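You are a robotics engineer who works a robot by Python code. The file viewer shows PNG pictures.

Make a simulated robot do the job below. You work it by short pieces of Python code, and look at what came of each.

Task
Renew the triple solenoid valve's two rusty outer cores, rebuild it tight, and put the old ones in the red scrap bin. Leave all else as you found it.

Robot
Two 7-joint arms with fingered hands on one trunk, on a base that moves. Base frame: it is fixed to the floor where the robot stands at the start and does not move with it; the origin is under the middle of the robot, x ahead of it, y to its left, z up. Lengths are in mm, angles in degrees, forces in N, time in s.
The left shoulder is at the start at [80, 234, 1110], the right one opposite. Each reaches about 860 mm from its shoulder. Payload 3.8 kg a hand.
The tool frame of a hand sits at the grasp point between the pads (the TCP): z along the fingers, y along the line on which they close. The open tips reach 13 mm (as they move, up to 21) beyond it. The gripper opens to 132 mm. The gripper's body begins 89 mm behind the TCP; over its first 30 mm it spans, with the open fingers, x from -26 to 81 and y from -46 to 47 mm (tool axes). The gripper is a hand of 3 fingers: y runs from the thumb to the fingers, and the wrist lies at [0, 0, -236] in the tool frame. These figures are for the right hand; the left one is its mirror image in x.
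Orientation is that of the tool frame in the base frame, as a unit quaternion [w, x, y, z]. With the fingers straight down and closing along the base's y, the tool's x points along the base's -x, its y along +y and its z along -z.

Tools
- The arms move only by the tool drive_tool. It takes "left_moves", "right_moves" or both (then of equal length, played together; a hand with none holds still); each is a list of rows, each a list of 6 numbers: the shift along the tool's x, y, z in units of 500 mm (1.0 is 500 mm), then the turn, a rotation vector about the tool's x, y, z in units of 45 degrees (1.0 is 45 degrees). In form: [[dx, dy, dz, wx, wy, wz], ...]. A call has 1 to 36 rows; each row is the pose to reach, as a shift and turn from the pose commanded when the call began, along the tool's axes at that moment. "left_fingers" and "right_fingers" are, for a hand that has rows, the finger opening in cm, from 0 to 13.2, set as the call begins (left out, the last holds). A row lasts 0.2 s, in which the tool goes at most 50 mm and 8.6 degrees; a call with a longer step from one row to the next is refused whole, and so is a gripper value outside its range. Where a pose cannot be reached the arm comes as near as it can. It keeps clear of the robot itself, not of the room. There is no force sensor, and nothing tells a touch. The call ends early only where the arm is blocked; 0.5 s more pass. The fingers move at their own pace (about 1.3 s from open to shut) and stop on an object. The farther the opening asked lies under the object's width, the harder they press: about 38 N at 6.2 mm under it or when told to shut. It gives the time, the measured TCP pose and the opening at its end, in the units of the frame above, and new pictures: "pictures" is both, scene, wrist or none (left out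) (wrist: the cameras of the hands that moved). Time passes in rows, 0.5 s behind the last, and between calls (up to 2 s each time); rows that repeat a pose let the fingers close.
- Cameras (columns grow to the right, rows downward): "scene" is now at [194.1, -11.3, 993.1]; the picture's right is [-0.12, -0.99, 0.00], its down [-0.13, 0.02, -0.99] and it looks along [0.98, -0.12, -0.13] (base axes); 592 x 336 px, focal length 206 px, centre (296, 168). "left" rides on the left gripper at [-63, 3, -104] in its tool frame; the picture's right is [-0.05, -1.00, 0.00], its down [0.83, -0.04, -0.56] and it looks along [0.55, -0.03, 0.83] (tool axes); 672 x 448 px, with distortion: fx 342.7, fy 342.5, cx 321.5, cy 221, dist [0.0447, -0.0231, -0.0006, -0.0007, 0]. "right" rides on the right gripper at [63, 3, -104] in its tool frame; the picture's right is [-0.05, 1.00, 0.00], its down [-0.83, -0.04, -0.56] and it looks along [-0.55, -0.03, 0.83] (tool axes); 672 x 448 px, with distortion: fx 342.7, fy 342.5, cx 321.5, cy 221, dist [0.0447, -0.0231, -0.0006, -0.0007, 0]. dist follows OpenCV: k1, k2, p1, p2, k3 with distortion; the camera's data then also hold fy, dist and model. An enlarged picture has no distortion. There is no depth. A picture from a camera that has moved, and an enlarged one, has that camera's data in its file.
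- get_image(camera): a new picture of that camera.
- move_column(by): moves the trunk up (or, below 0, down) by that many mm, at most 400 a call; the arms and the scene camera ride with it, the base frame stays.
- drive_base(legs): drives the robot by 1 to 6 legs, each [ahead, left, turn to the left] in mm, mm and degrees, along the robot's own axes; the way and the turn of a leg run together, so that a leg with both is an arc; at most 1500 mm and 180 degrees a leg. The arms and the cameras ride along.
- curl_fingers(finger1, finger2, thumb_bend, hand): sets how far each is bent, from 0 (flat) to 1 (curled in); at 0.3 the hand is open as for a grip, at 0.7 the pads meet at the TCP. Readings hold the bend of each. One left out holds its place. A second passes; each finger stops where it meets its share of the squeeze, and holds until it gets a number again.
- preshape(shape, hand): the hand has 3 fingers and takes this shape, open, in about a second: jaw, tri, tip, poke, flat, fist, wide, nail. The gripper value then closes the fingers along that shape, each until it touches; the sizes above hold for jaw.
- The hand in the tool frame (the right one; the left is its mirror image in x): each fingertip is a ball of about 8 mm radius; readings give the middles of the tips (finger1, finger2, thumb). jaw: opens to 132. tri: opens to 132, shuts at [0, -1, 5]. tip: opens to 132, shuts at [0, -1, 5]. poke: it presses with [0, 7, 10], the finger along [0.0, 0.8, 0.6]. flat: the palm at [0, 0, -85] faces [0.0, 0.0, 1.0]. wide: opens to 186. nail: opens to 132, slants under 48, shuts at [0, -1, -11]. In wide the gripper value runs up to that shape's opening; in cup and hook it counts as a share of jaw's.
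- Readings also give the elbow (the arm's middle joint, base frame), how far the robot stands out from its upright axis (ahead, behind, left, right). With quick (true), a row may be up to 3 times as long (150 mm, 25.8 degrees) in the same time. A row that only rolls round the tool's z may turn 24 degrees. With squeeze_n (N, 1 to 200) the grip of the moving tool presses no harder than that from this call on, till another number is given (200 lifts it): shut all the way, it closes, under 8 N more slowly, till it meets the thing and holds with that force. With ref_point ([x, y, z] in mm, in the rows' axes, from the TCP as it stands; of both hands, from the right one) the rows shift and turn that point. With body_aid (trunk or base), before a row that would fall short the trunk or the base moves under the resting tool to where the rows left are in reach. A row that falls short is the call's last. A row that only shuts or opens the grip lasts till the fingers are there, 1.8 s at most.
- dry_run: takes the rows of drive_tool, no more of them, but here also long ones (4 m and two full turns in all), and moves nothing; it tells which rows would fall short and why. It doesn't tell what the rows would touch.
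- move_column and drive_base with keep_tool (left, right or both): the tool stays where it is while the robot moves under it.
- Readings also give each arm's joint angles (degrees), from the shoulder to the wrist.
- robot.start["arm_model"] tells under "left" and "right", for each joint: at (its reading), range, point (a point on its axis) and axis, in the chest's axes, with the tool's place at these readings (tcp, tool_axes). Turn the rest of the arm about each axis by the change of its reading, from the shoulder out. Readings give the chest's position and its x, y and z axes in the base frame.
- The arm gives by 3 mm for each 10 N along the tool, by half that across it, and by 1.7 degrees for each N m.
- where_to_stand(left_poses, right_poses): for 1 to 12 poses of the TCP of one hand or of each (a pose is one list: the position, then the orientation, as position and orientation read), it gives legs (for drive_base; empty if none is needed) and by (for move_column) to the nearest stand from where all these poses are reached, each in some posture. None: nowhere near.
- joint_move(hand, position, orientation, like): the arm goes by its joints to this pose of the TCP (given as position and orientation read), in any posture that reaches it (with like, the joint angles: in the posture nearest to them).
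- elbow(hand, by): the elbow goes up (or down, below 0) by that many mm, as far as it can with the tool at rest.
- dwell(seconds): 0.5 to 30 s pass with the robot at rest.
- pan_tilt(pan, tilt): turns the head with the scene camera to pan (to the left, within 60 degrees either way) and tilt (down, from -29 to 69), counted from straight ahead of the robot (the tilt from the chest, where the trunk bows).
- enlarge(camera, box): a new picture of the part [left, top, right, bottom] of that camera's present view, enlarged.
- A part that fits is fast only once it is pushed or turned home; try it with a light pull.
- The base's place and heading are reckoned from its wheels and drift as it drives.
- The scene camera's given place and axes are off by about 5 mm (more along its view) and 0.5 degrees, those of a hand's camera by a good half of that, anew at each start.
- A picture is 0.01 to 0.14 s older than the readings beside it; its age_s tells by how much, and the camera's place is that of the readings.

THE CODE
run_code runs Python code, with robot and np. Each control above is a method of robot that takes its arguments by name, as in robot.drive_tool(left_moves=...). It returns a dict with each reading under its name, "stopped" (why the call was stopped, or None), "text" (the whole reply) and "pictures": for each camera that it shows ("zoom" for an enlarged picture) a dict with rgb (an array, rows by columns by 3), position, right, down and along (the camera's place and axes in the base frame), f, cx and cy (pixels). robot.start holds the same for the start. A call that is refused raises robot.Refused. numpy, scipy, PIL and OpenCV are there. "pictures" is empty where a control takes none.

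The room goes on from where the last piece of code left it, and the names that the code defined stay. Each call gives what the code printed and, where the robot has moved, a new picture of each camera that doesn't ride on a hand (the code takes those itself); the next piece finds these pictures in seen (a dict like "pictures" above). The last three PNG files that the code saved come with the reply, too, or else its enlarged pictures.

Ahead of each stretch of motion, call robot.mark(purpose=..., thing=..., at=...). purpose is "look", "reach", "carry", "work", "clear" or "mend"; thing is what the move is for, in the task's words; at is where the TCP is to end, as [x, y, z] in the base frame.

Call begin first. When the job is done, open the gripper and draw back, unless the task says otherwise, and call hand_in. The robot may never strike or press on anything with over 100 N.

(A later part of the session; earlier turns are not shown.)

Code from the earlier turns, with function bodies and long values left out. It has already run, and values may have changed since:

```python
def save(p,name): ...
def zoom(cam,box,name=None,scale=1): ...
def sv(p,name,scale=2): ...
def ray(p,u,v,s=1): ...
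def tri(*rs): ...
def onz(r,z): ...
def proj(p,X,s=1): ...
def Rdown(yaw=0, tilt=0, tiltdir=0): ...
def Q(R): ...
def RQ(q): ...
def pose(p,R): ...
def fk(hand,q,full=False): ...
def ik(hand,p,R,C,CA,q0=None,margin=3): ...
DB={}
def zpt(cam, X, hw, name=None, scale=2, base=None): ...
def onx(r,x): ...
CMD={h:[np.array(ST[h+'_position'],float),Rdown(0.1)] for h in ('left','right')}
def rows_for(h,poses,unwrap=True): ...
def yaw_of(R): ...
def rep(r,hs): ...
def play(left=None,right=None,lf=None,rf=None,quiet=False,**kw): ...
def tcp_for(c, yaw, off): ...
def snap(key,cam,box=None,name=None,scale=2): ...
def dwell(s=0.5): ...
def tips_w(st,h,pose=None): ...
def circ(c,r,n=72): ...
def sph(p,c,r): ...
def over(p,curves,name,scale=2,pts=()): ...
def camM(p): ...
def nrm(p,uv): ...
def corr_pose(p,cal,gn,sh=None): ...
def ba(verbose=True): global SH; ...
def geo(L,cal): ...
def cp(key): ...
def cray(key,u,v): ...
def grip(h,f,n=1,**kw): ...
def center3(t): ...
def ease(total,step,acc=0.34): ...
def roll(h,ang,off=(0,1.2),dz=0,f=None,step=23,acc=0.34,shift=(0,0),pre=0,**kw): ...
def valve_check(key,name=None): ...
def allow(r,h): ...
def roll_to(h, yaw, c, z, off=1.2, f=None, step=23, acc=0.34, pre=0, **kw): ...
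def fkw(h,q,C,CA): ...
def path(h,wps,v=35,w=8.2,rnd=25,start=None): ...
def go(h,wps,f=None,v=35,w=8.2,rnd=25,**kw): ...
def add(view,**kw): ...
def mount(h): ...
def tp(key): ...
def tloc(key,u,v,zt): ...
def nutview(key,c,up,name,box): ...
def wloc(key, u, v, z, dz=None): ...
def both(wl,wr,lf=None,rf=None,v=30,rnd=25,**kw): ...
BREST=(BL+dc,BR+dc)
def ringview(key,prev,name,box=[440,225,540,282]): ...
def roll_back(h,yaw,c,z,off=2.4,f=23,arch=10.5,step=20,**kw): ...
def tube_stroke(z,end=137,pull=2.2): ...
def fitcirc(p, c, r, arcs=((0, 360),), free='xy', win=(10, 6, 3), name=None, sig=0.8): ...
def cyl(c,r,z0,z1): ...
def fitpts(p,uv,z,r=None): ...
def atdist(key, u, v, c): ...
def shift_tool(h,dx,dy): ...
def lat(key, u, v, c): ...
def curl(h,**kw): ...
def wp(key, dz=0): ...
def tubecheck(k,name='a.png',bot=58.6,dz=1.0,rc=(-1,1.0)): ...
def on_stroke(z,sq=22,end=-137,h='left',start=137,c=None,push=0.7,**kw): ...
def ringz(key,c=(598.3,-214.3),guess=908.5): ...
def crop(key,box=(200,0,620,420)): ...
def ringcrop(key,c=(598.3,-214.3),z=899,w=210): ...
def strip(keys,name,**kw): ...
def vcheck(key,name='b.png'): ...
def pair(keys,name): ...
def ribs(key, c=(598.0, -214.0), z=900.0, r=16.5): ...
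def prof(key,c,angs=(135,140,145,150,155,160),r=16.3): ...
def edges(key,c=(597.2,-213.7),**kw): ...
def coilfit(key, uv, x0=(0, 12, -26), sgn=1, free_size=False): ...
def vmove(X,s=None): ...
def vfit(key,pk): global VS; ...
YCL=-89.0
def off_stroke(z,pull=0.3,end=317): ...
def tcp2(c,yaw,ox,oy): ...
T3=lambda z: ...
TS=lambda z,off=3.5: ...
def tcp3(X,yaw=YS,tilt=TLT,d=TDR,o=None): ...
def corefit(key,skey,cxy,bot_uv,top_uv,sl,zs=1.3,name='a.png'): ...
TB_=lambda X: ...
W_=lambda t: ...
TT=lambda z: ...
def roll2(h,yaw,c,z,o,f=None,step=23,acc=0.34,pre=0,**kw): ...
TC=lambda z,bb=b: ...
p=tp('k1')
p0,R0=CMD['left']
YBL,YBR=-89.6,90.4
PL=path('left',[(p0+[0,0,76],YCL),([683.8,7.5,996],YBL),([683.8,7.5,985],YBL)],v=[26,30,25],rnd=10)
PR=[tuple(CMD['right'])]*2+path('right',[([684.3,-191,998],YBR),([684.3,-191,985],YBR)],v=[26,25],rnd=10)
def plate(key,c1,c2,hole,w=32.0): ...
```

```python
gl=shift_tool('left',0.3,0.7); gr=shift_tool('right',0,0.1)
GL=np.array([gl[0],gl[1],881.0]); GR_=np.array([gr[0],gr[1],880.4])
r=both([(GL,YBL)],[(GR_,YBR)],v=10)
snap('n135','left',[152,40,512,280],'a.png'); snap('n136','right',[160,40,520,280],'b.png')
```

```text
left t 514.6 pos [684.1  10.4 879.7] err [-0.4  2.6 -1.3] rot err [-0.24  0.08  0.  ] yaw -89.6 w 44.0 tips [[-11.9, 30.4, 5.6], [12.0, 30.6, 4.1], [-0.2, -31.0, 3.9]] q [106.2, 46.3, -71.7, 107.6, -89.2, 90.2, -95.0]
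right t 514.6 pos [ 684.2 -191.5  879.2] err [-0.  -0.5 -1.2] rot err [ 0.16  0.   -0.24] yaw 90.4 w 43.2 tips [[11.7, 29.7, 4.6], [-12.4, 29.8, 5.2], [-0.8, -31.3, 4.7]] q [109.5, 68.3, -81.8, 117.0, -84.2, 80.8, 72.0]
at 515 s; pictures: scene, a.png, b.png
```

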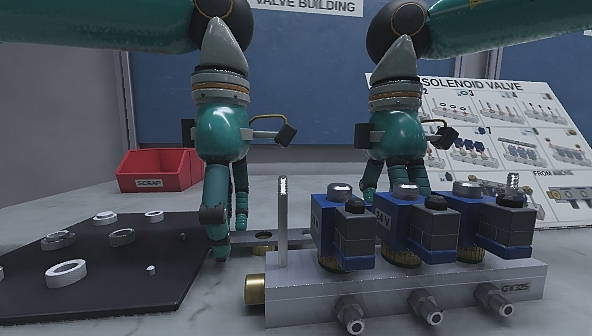

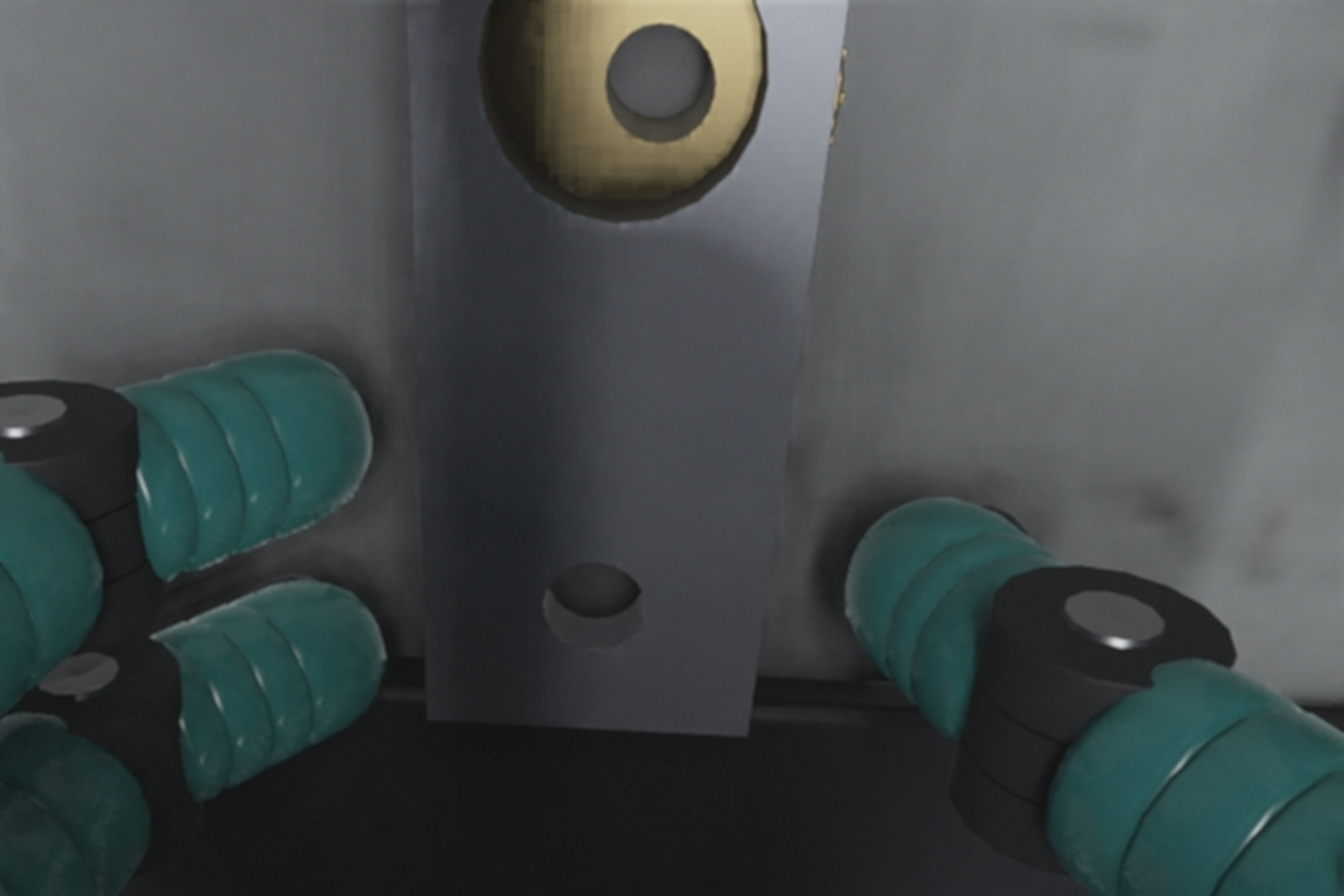

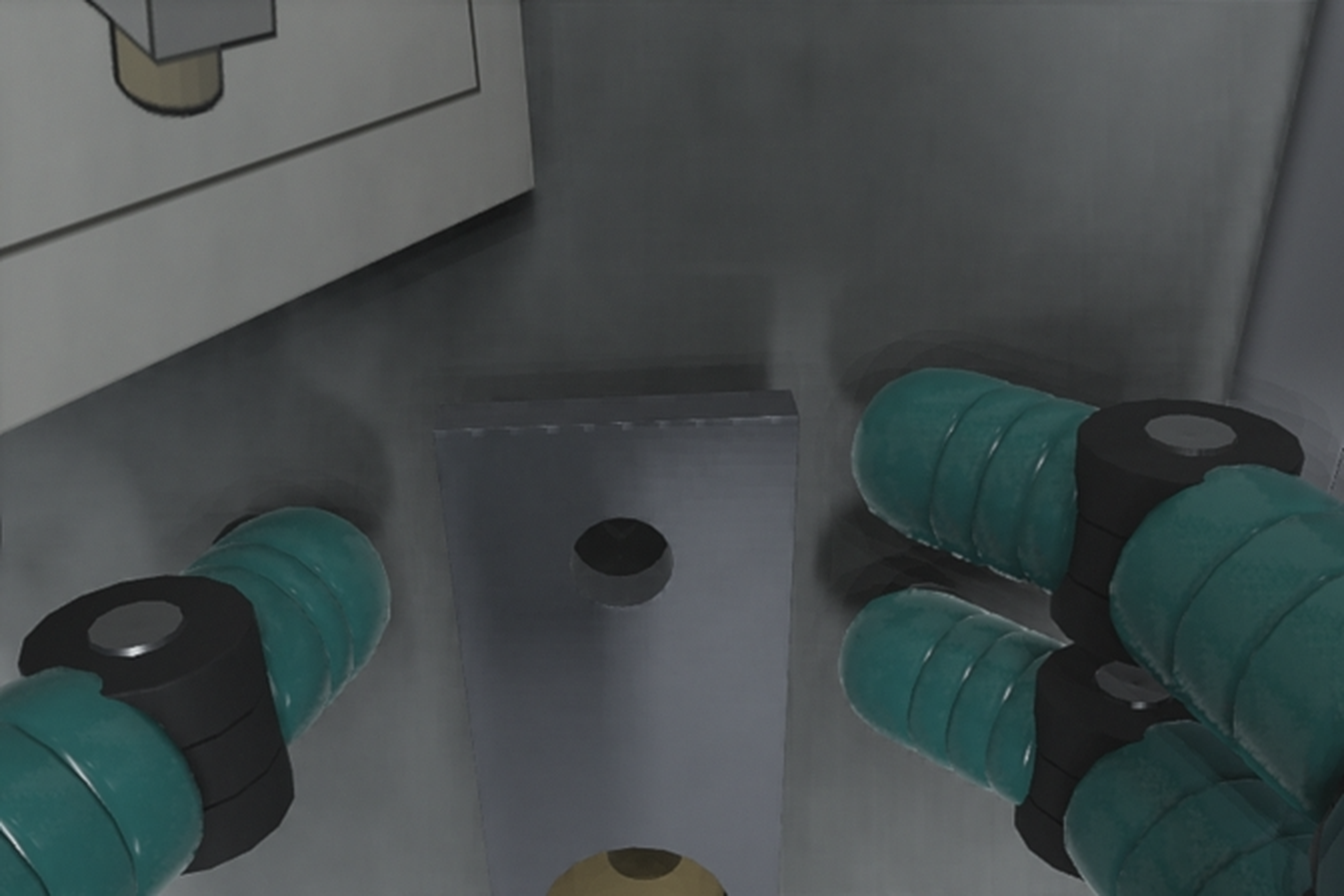

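```python
zl,hl=plate('n135',(427,719),(748,736),(594,607)); zr,hr=plate('n136',(434,432),(799,417),(622,563))
GL=shift_tool('left',0,hl[1]+0.3)+[0,0,1.5-zl]*np.array([0,0,1]); GR_=shift_tool('right',0,hr[1]+0.4)+[0,0,1.5-zr]*np.array([0,0,1]); print(GL-CMD['left'][0],GR_-CMD['right'][0])
GL=CMD['left'][0]+np.clip(GL-CMD['left'][0],-1.2,1.2); GR_=CMD['right'][0]+np.clip(GR_-CMD['right'][0],-1.2,1.2)
r=play(left=[(GL,CMD['left'][1])]*4,right=[(GR_,CMD['right'][1])]*4,lf=0,rf=0,squeeze_n=16)
snap('n137','left',[152,40,512,280],'a.png'); snap('n138','right',[160,40,520,280],'b.png')
```

```text
n135 z 1.31 corners [16.42 16.83] [ 16.72 -15.17] hole [2.61 0.8 ]
n136 z 2.56 corners [ 16.71 -15.41] [16.31 16.59] hole [2.66 0.49]
[1.1  0.01 0.19] [-0.89 -0.01 -1.06]
left t 515.9 pos [684.1   9.9 880.3] err [-1.49  2.09 -0.89] rot err [-0.24  0.08  0.  ] yaw -89.6 w 28.2 tips [[-11.5, 21.1, 4.6], [11.5, 21.4, 4.6], [-0.3, -22.7, 3.7]] q [106.2, 46.2, -71.7, 107.4, -89.2, 90.2, -95.1]
right t 515.9 pos [ 684.4 -190.2  877.9] err [ 1.09  0.81 -1.44] rot err [ 0.16  0.   -0.08] yaw 90.4 w 27.8 tips [[12.4, 21.2, 5.3], [-12.6, 21.0, 4.8], [0.3, -21.6, 3.8]] q [109.4, 68.3, -81.8, 117.2, -84.4, 80.7, 72.3]
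at 516 s; pictures: scene, a.png, b.png
```

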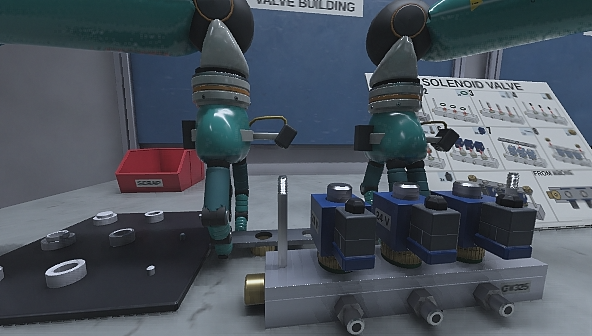

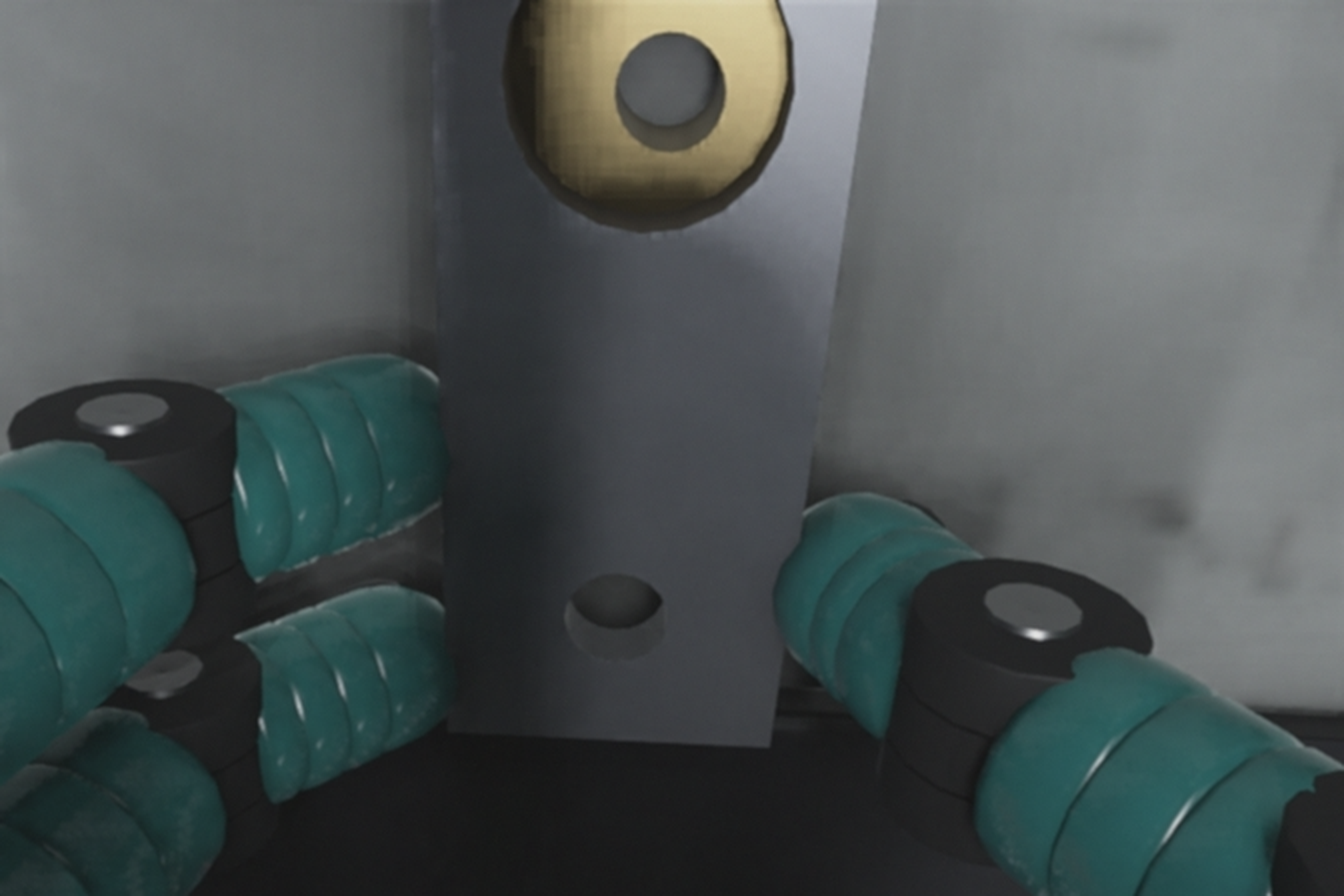

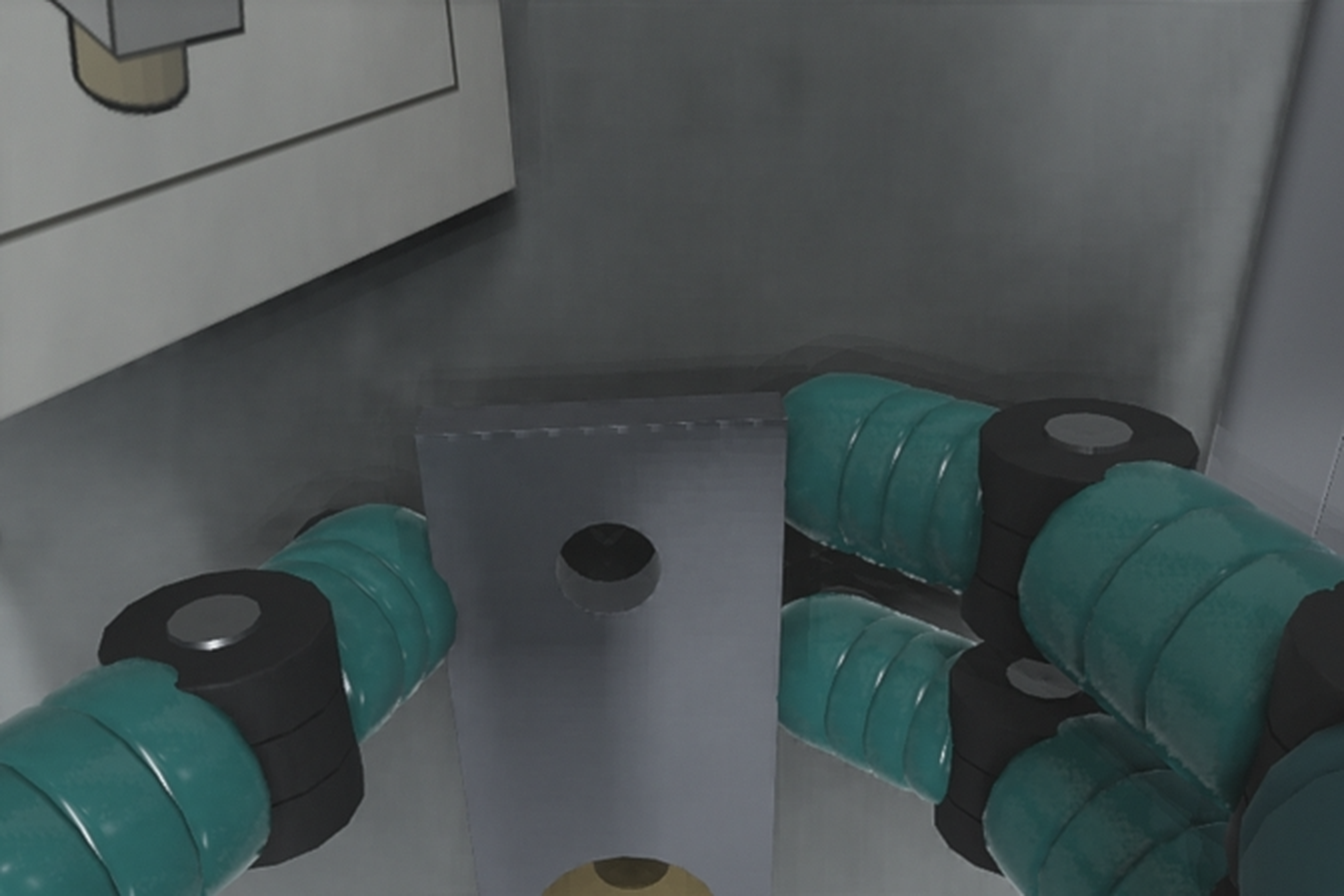

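```python
zl,hl=plate('n137',(448,731),(770,747),(615,617)); zr,hr=plate('n138',(416,436),(788,421),(608,569))
GL=CMD['left'][0].copy(); GR_=CMD['right'][0].copy()
def bmove(ds,v,rnd=12,dl=(0,0,0),dr=(0,0,0),**kw):
    PL=path('left',[(GL+d+np.array(dl),YBL) for d in ds],v=v,rnd=rnd); n=len(PL)
    e0=CMD['right'][0]-CMD['left'][0]; e1=GR_+np.array(dr)-GL-np.array(dl)
    PR=[(p+e0+(e1-e0)*min(1,(i+1)/max(1,min(n,3))),CMD['right'][1]) for i,(p,R) in enumerate(PL)]
    return play(left=PL,right=PR,**kw)
D=np.array([-85.6,-65.0,0])
robot.mark(purpose='carry',thing='bridge',at=list(GL+D+[0,0,74]))
r=bmove([np.array([0,0,12.]),np.array([0,0,112.]),D+[0,0,112],D+[0,0,101]],v=[7,22,22,8],rnd=9)
snap('n139','left',[212,130,452,290],'a.png'); snap('n140','right',[220,110,460,270],'b.png'); snap('n141','scene',[250,130,560,240],'c.png')
```

```text
n137 z 0.32 corners [17.04 14.65] [ 17.23 -17.35] hole [ 2.99 -1.2 ]
n138 z 0.37 corners [ 17.36 -16.66] [16.94 15.34] hole [ 3.33 -0.81]
left t 519.1 pos [599.8 -53.6 983.7] err [-0.19  3.59  1.51] rot err [-0.24 -0.08  0.  ] yaw -89.6 w 27.7 tips [[-11.5, 21.1, 4.6], [11.5, 21.4, 4.6], [-0.3, -22.7, 3.7]] q [121.2, 38.4, -66.0, 112.1, -75.3, 95.9, -77.5]
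right t 519.1 pos [ 597.2 -255.8  980.6] err [-0.51  0.21  0.26] rot err [ 0.24  0.08 -0.24] yaw 90.4 w 27.9 tips [[12.1, 22.4, 5.1], [-12.6, 21.0, 4.8], [0.3, -21.6, 3.8]] q [118.5, 89.8, -73.1, 133.8, -67.7, 89.4, 70.9]
at 519 s; pictures: scene, a.png, b.png, c.png
```

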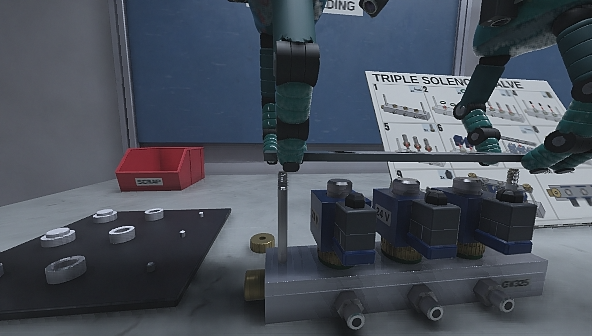

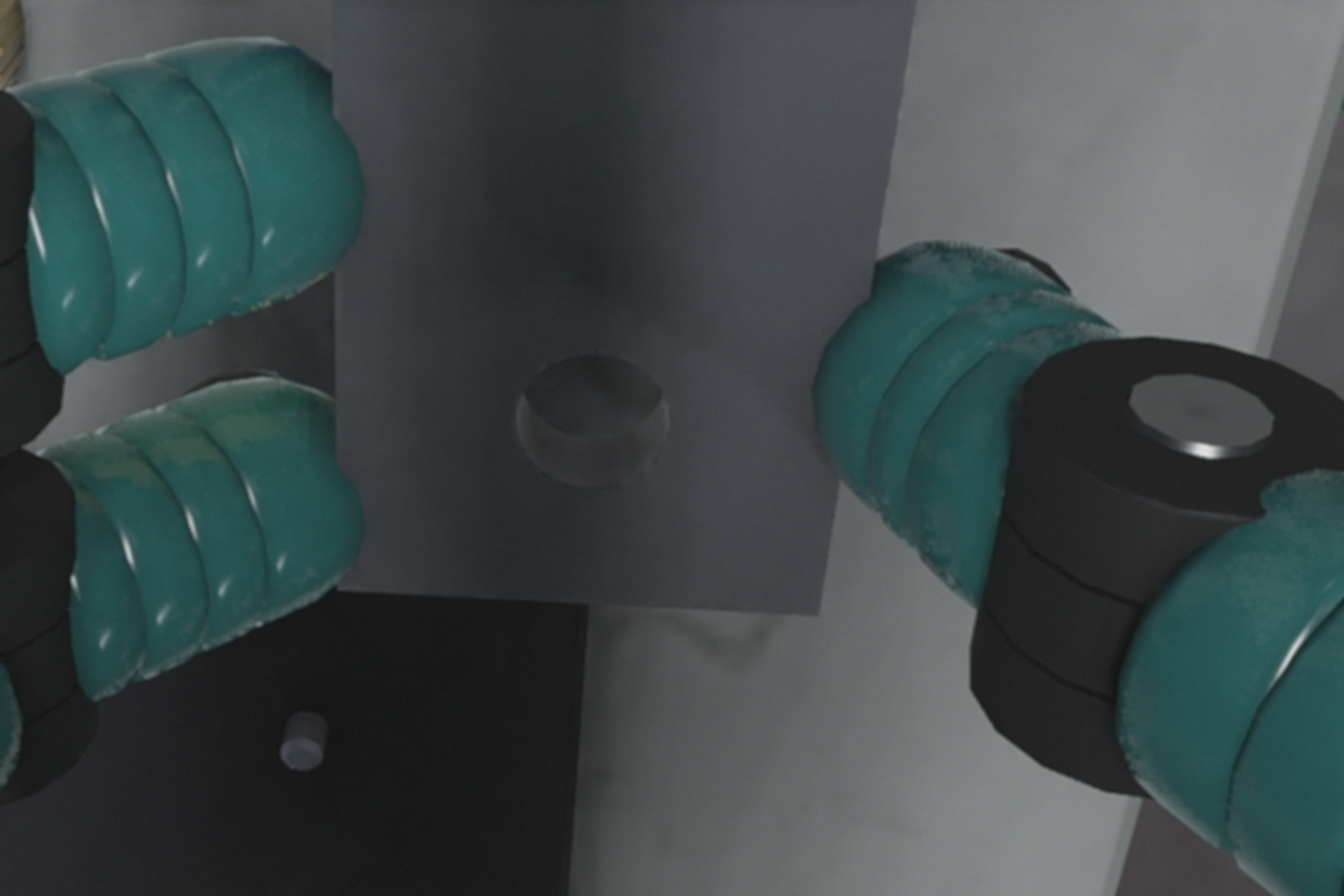

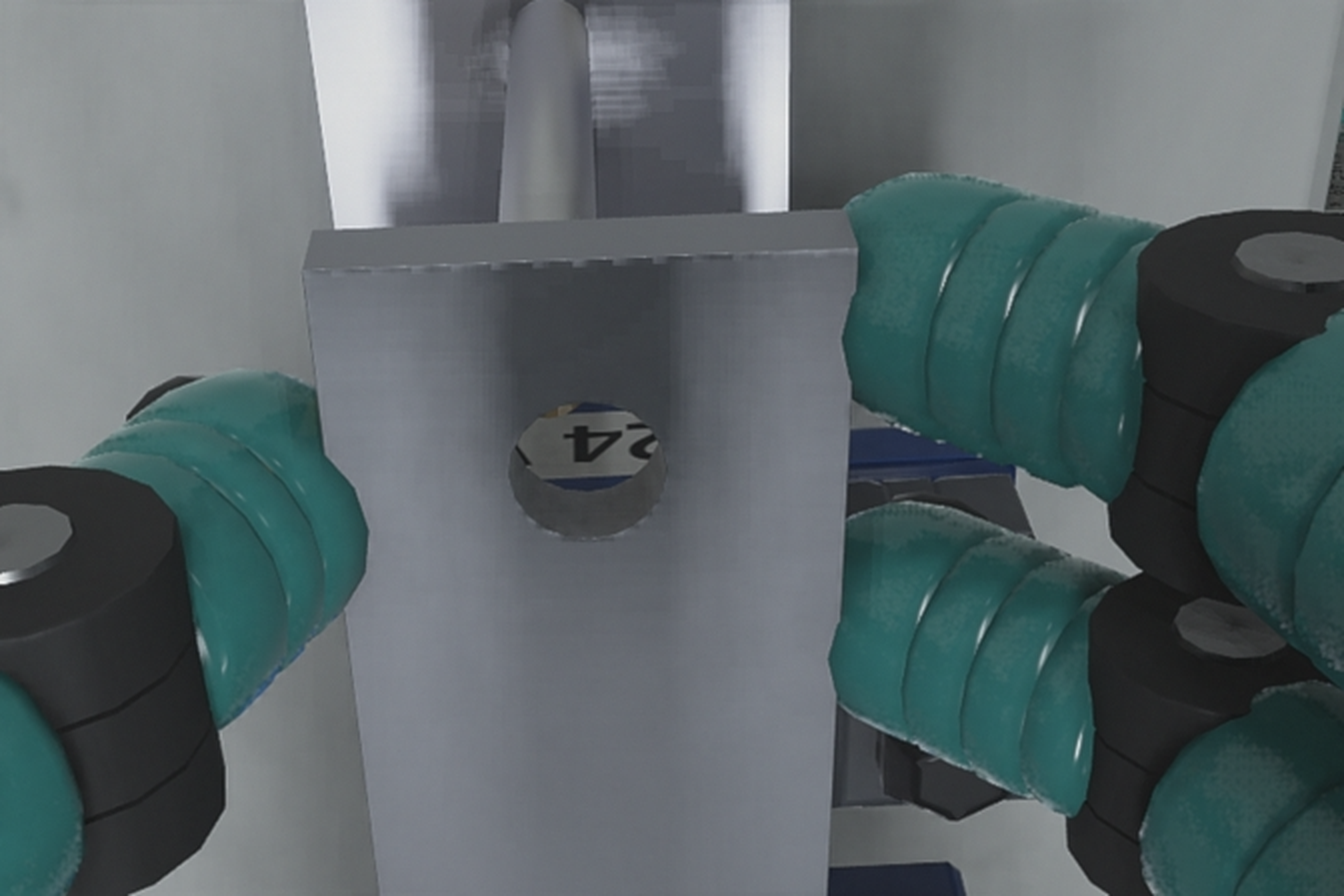

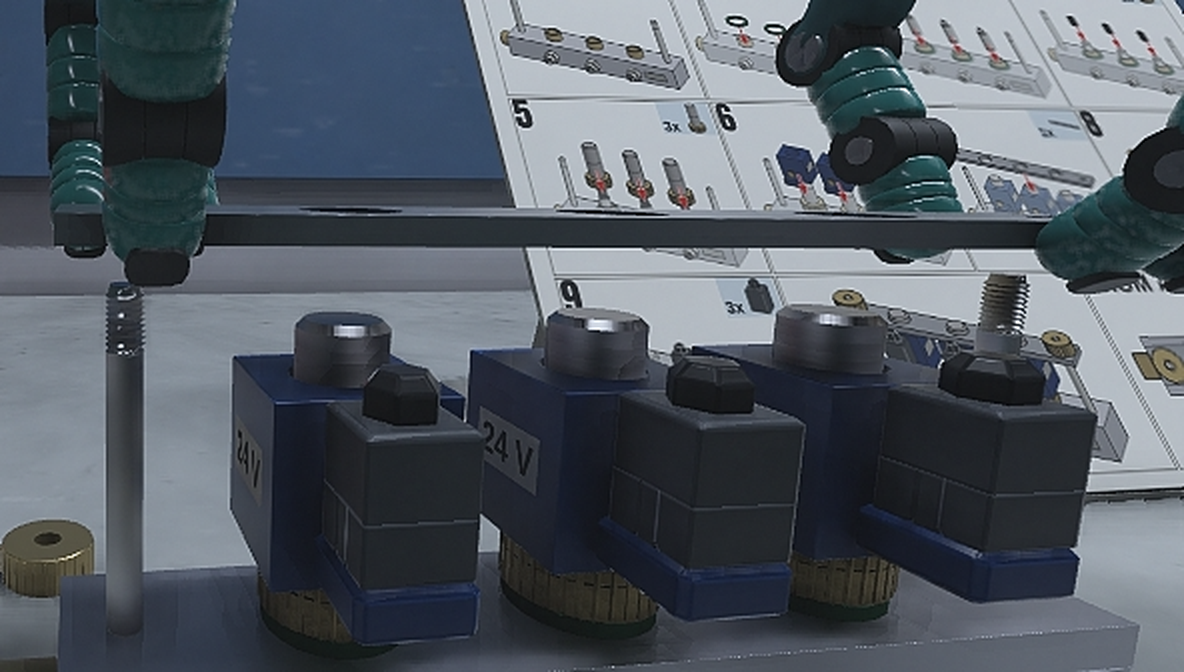

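```python
snap('n142','left',[152,0,512,240],'a.png'); snap('n143','right',[220,20,460,180],'b.png'); snap('n144','scene',[255,140,365,200],'c.png')
```

```text
at 519 s; pictures: a.png, b.png, c.png
```

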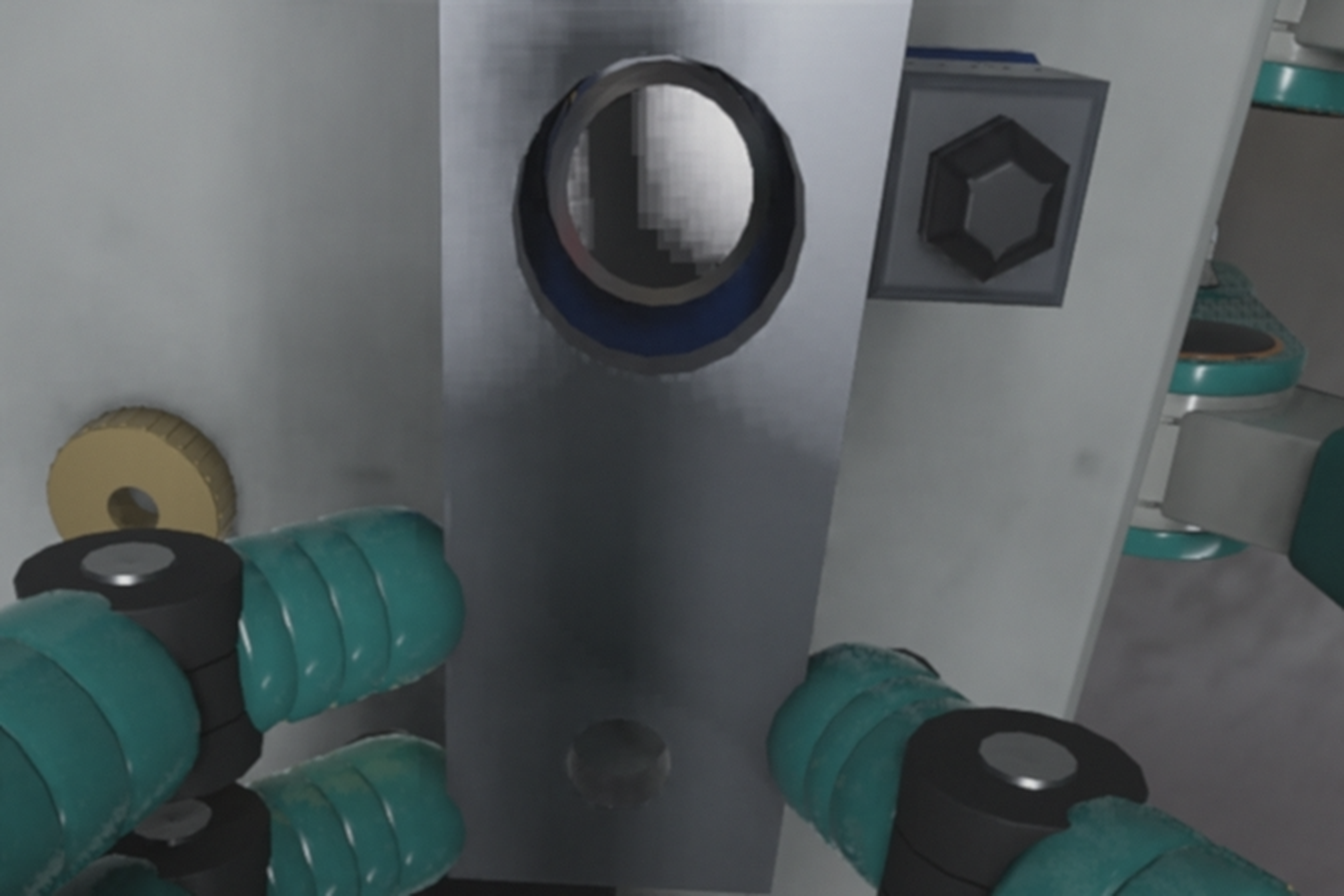

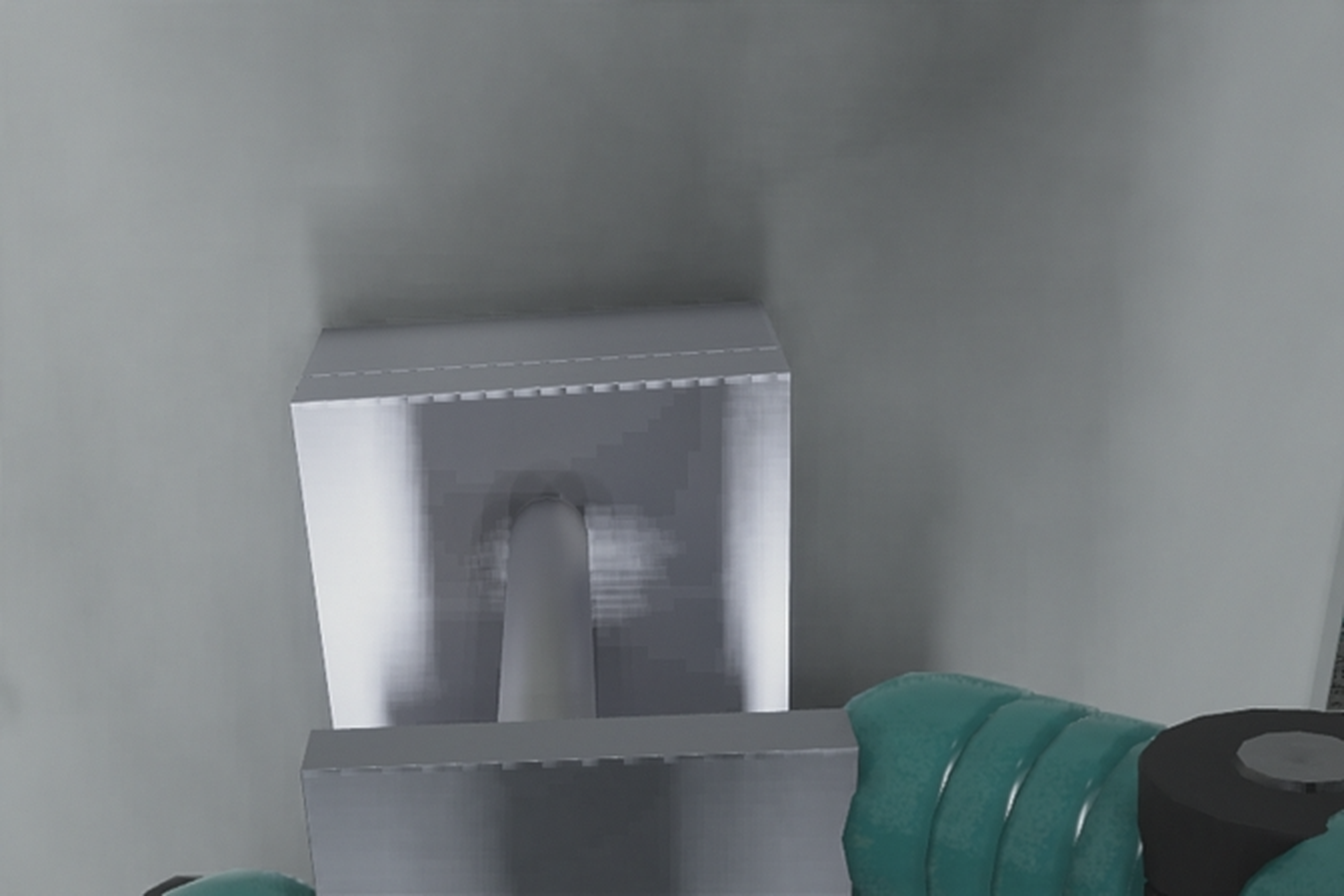

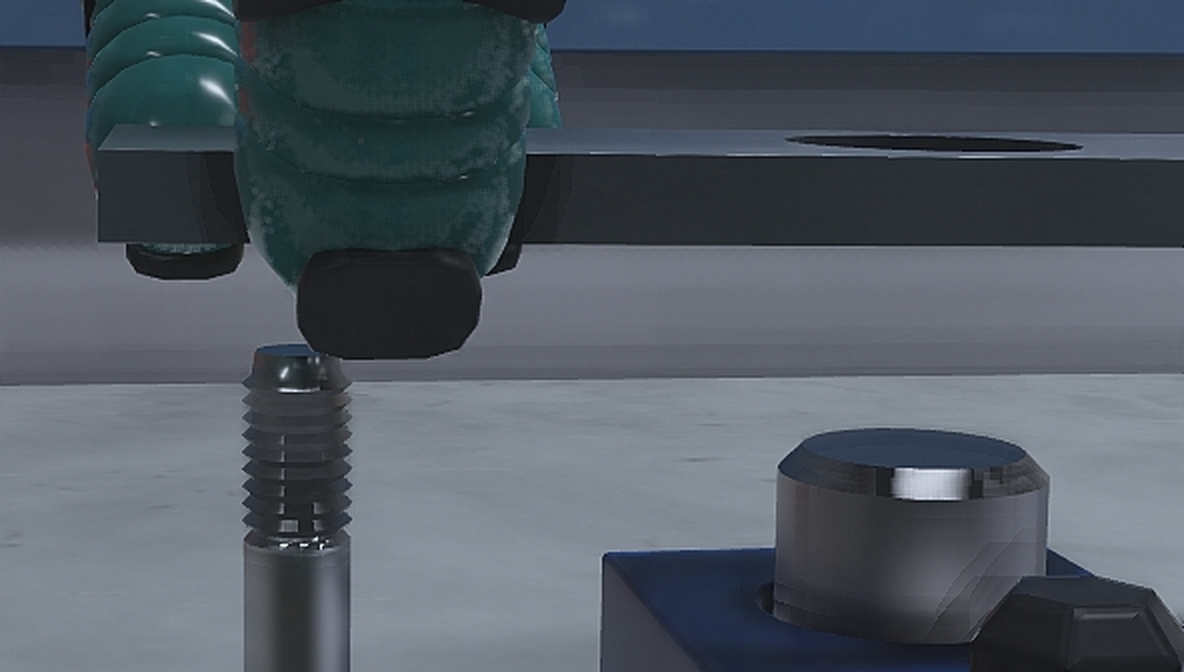

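```python
A=onx(cray('n144',99,151),581.7); A2=onx(cray('n144',99,241),581.7); B=onx(cray('n144',113,126),613.7); S=onx(cray('n144',297,352),597.7); print('bridge FL top',A,'bottom',A2,'back',B,'stud',S)
print('big hole',onx(cray('n144',934,143),598.0),'tube',onx(cray('n144',914,448),598.2))
zl,hl=plate('n139',(337,590),(819,615),(592,421)); zr,hr=plate('n140',(303,270),(857,249),(588,471))
ztop=A[2]
p=tp('n142')
h1,e=fitcirc(p,[hl[0]-46,hl[1],zl],10.8,free='xyr',win=(16,6,3)); print('hole',h1,e)
t1,e=fitcirc(p,tloc('n142',660,188,zl+ztop-959.1),8.15,free='xy',win=(10,5,3)); print('tube',t1,e)
over(p,[circ(h1[:3],h1[3]),circ(t1[:3],t1[3])],'a.png')
zR=onx(cray('n141',1030,222),583.2); print(zR)
zb=zr+zR[2]-892
a,b=tloc('n143',291,404,zb),tloc('n143',791,372,zb); print('body end',a,b,(a+b)/2,np.linalg.norm(a-b),'stud',tloc('n143',548,530,zb))
a2,b2=tloc('n143',303,770,zr),tloc('n143',857,749,zr); print('plate end',(a2+b2)/2)
```

```text
bridge FL top [581.7  -38.66 982.14] bottom [581.7  -38.59 976.44] back [613.7  -38.69 982.24] stud [597.7  -52.   966.83]
big hole [598.   -98.85 981.85] tube [598.2  -98.23 959.02]
n139 z 0.0 corners [16.47 14.7 ] [ 16.74 -17.3 ] hole [ 2.54 -1.47]
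n140 z 0.44 corners [ 17.04 -15.92] [16.53 16.08] hole [ 2.78 -0.09]
hole [-43.33  -2.19   0.    10.65] 0.24
tube [-42.61  -2.74  23.04   8.15] 0.22
[ 583.2  -241.89  980.34]
body end [ 16.55 -26.48  88.77] [16.86 21.4  88.77] [16.7  -2.54 88.77] 47.88298243685661 stud [ 3.13 -2.59 88.77]
plate end [16.76  0.1   0.44]
at 519 s; pictures: a.png
```

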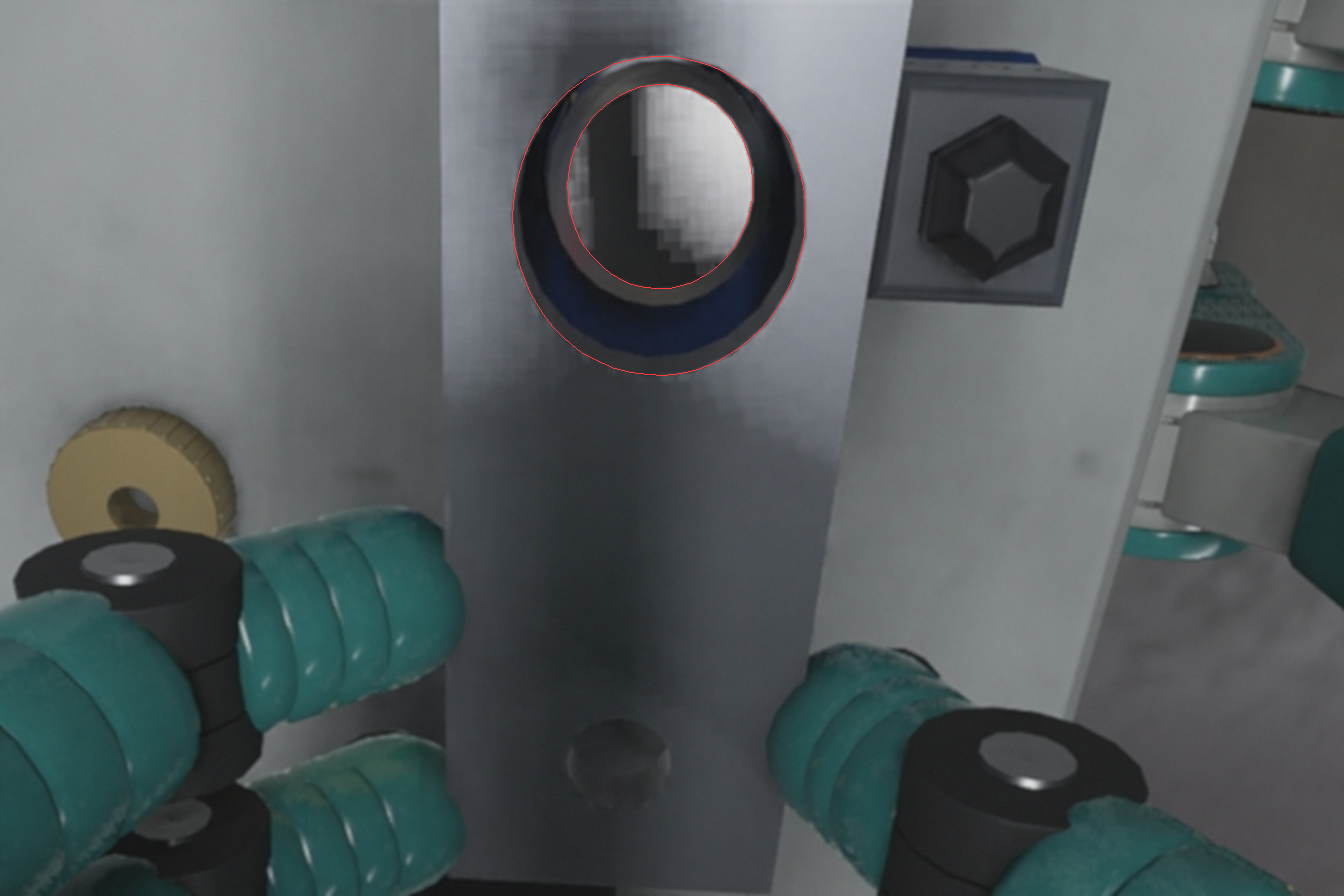

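```python
def two(dl,dr,v=4,**kw):
    n=int(np.ceil(max(np.linalg.norm(dl),np.linalg.norm(dr))/v)); n=max(n,1)
    S=[(i+1)/n for i in range(n)]
    f=lambda h,d: [(CMD[h][0]+np.array(d,float)*np.array([min(1,2*s),min(1,2*s),s]),CMD[h][1]) for s in S]
    return play(left=f('left',dl),right=f('right',dr),**kw)
r=two([-1.3,0.7,-7.2],[2.2,0.7,-5.4])
snap('n145','left',[152,0,512,240],'a.png'); snap('n146','right',[220,40,460,200],'b.png'); snap('n147','scene',[255,140,365,200],'c.png')
```

```text
left t 519.7 pos [598.5 -55.3 975. ] err [-0.19  1.19  0.01] rot err [-0.24  0.08  0.09] yaw -89.6 w 27.7 tips [[-11.5, 21.1, 4.6], [11.5, 21.4, 4.6], [-0.3, -22.7, 3.7]] q [120.3, 38.3, -66.6, 112.8, -76.2, 95.3, -77.1]
right t 519.7 pos [ 599.1 -254.1  975.1] err [-0.81  1.21  0.16] rot err [ 0.16  0.16 -0.08] yaw 90.4 w 27.8 tips [[12.1, 22.4, 5.1], [-11.7, 22.4, 4.8], [0.3, -21.6, 3.8]] q [117.8, 89.2, -73.5, 133.7, -68.7, 89.0, 70.9]
at 520 s; pictures: scene, a.png, b.png, c.png
```

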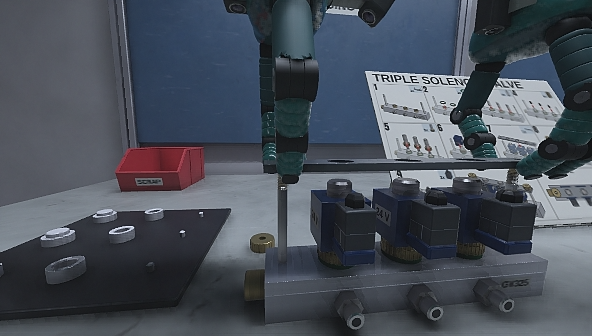

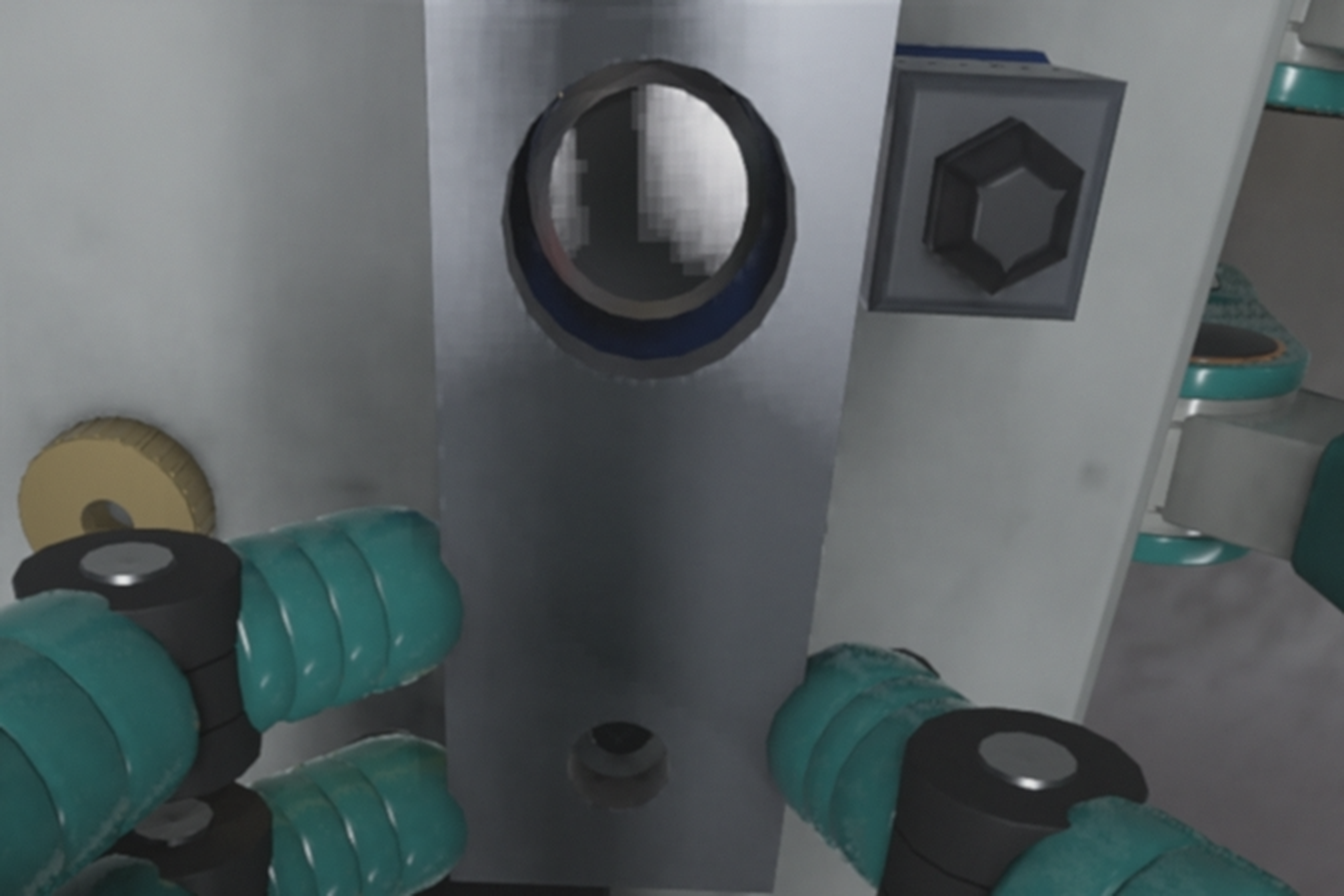

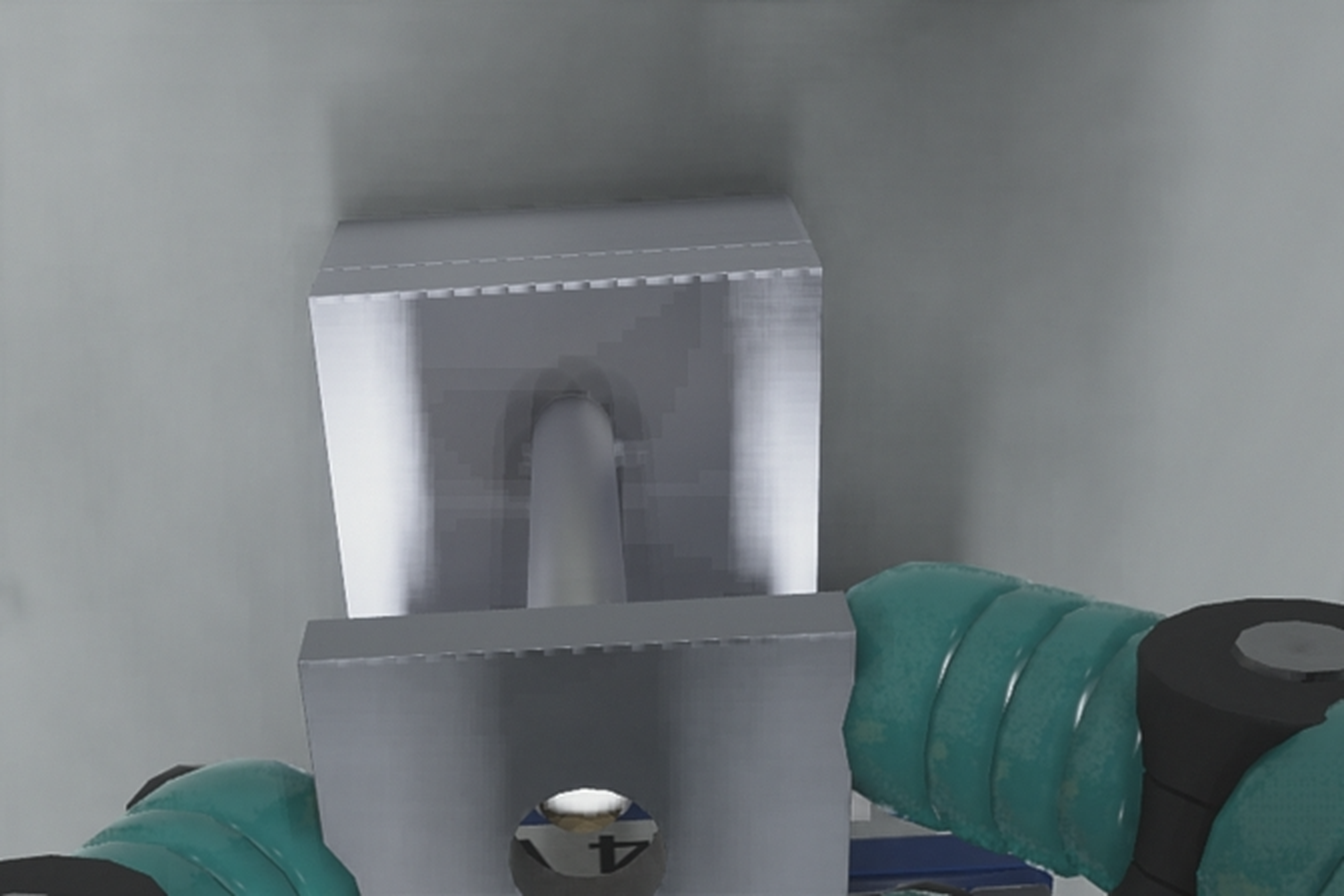

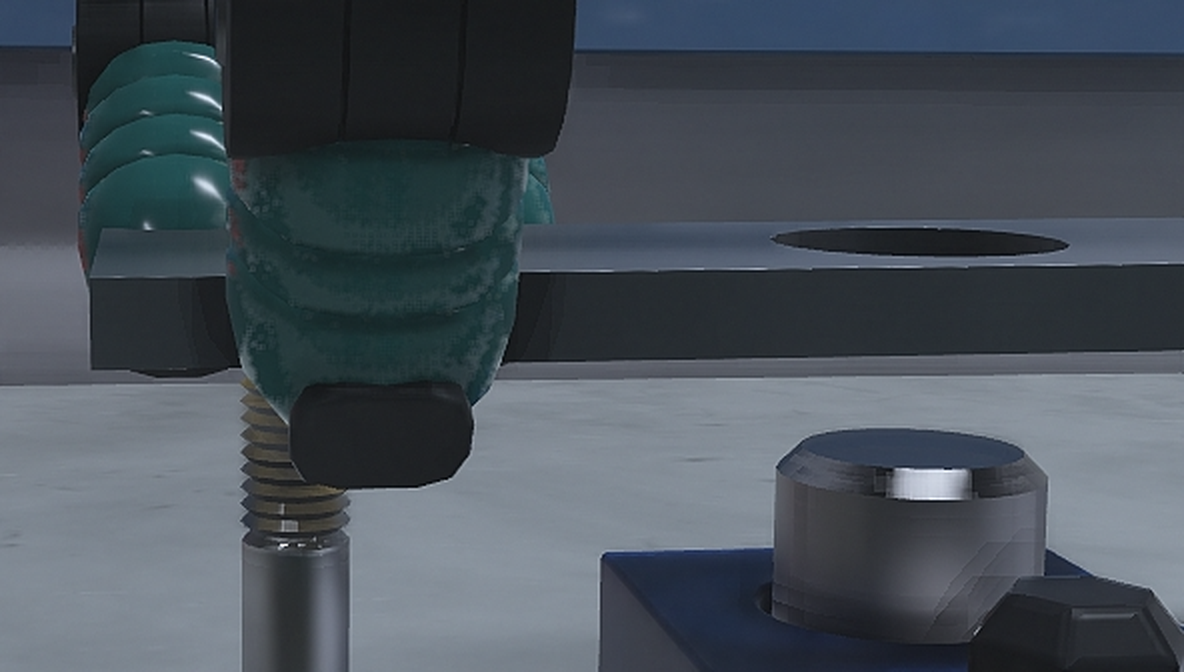

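```python
A=onx(cray('n147',91,277),581.7); A2=onx(cray('n147',91,369),581.7); S=onx(cray('n147',296,545),597.7); print(A,A2,S)
print('big hole',onx(cray('n147',920,241),598.0),'tube',onx(cray('n147',912,448),598.2))
snap('n148','scene',[430,140,560,200]); 
dzl=A2[2]-947+0.6
r=two([0,0.15,-dzl],[0,0.15,-dzl],v=3.7)
snap('n149','left',[152,0,512,240],'a.png'); snap('n150','right',[160,60,520,300],'b.png'); snap('n151','scene',[250,150,560,260],'c.png')
```

```text
[581.7  -37.97 974.04] [581.7  -37.89 968.13] [597.7  -51.83 952.56]
big hole [598.   -97.96 974.51] tube [598.2  -97.99 958.92]
left t 521.3 pos [599.2 -53.9 954.1] err [0.51 2.44 0.85] rot err [-0.32 -0.    0.09] yaw -89.6 w 27.7 tips [[-11.5, 21.1, 4.6], [11.5, 21.4, 4.6], [-0.3, -22.7, 3.7]] q [118.3, 37.9, -68.0, 113.8, -78.9, 93.9, -76.7]
right t 521.3 pos [ 599.3 -256.   952.8] err [-0.61 -0.84 -0.41] rot err [ 0.16  0.   -0.08] yaw 90.4 w 28.0 tips [[12.1, 21.5, 4.6], [-12.0, 20.8, 4.6], [0.3, -21.6, 3.8]] q [114.8, 89.0, -74.6, 135.0, -72.3, 86.4, 71.4]
at 522 s; pictures: scene, a.png, b.png, c.png
```

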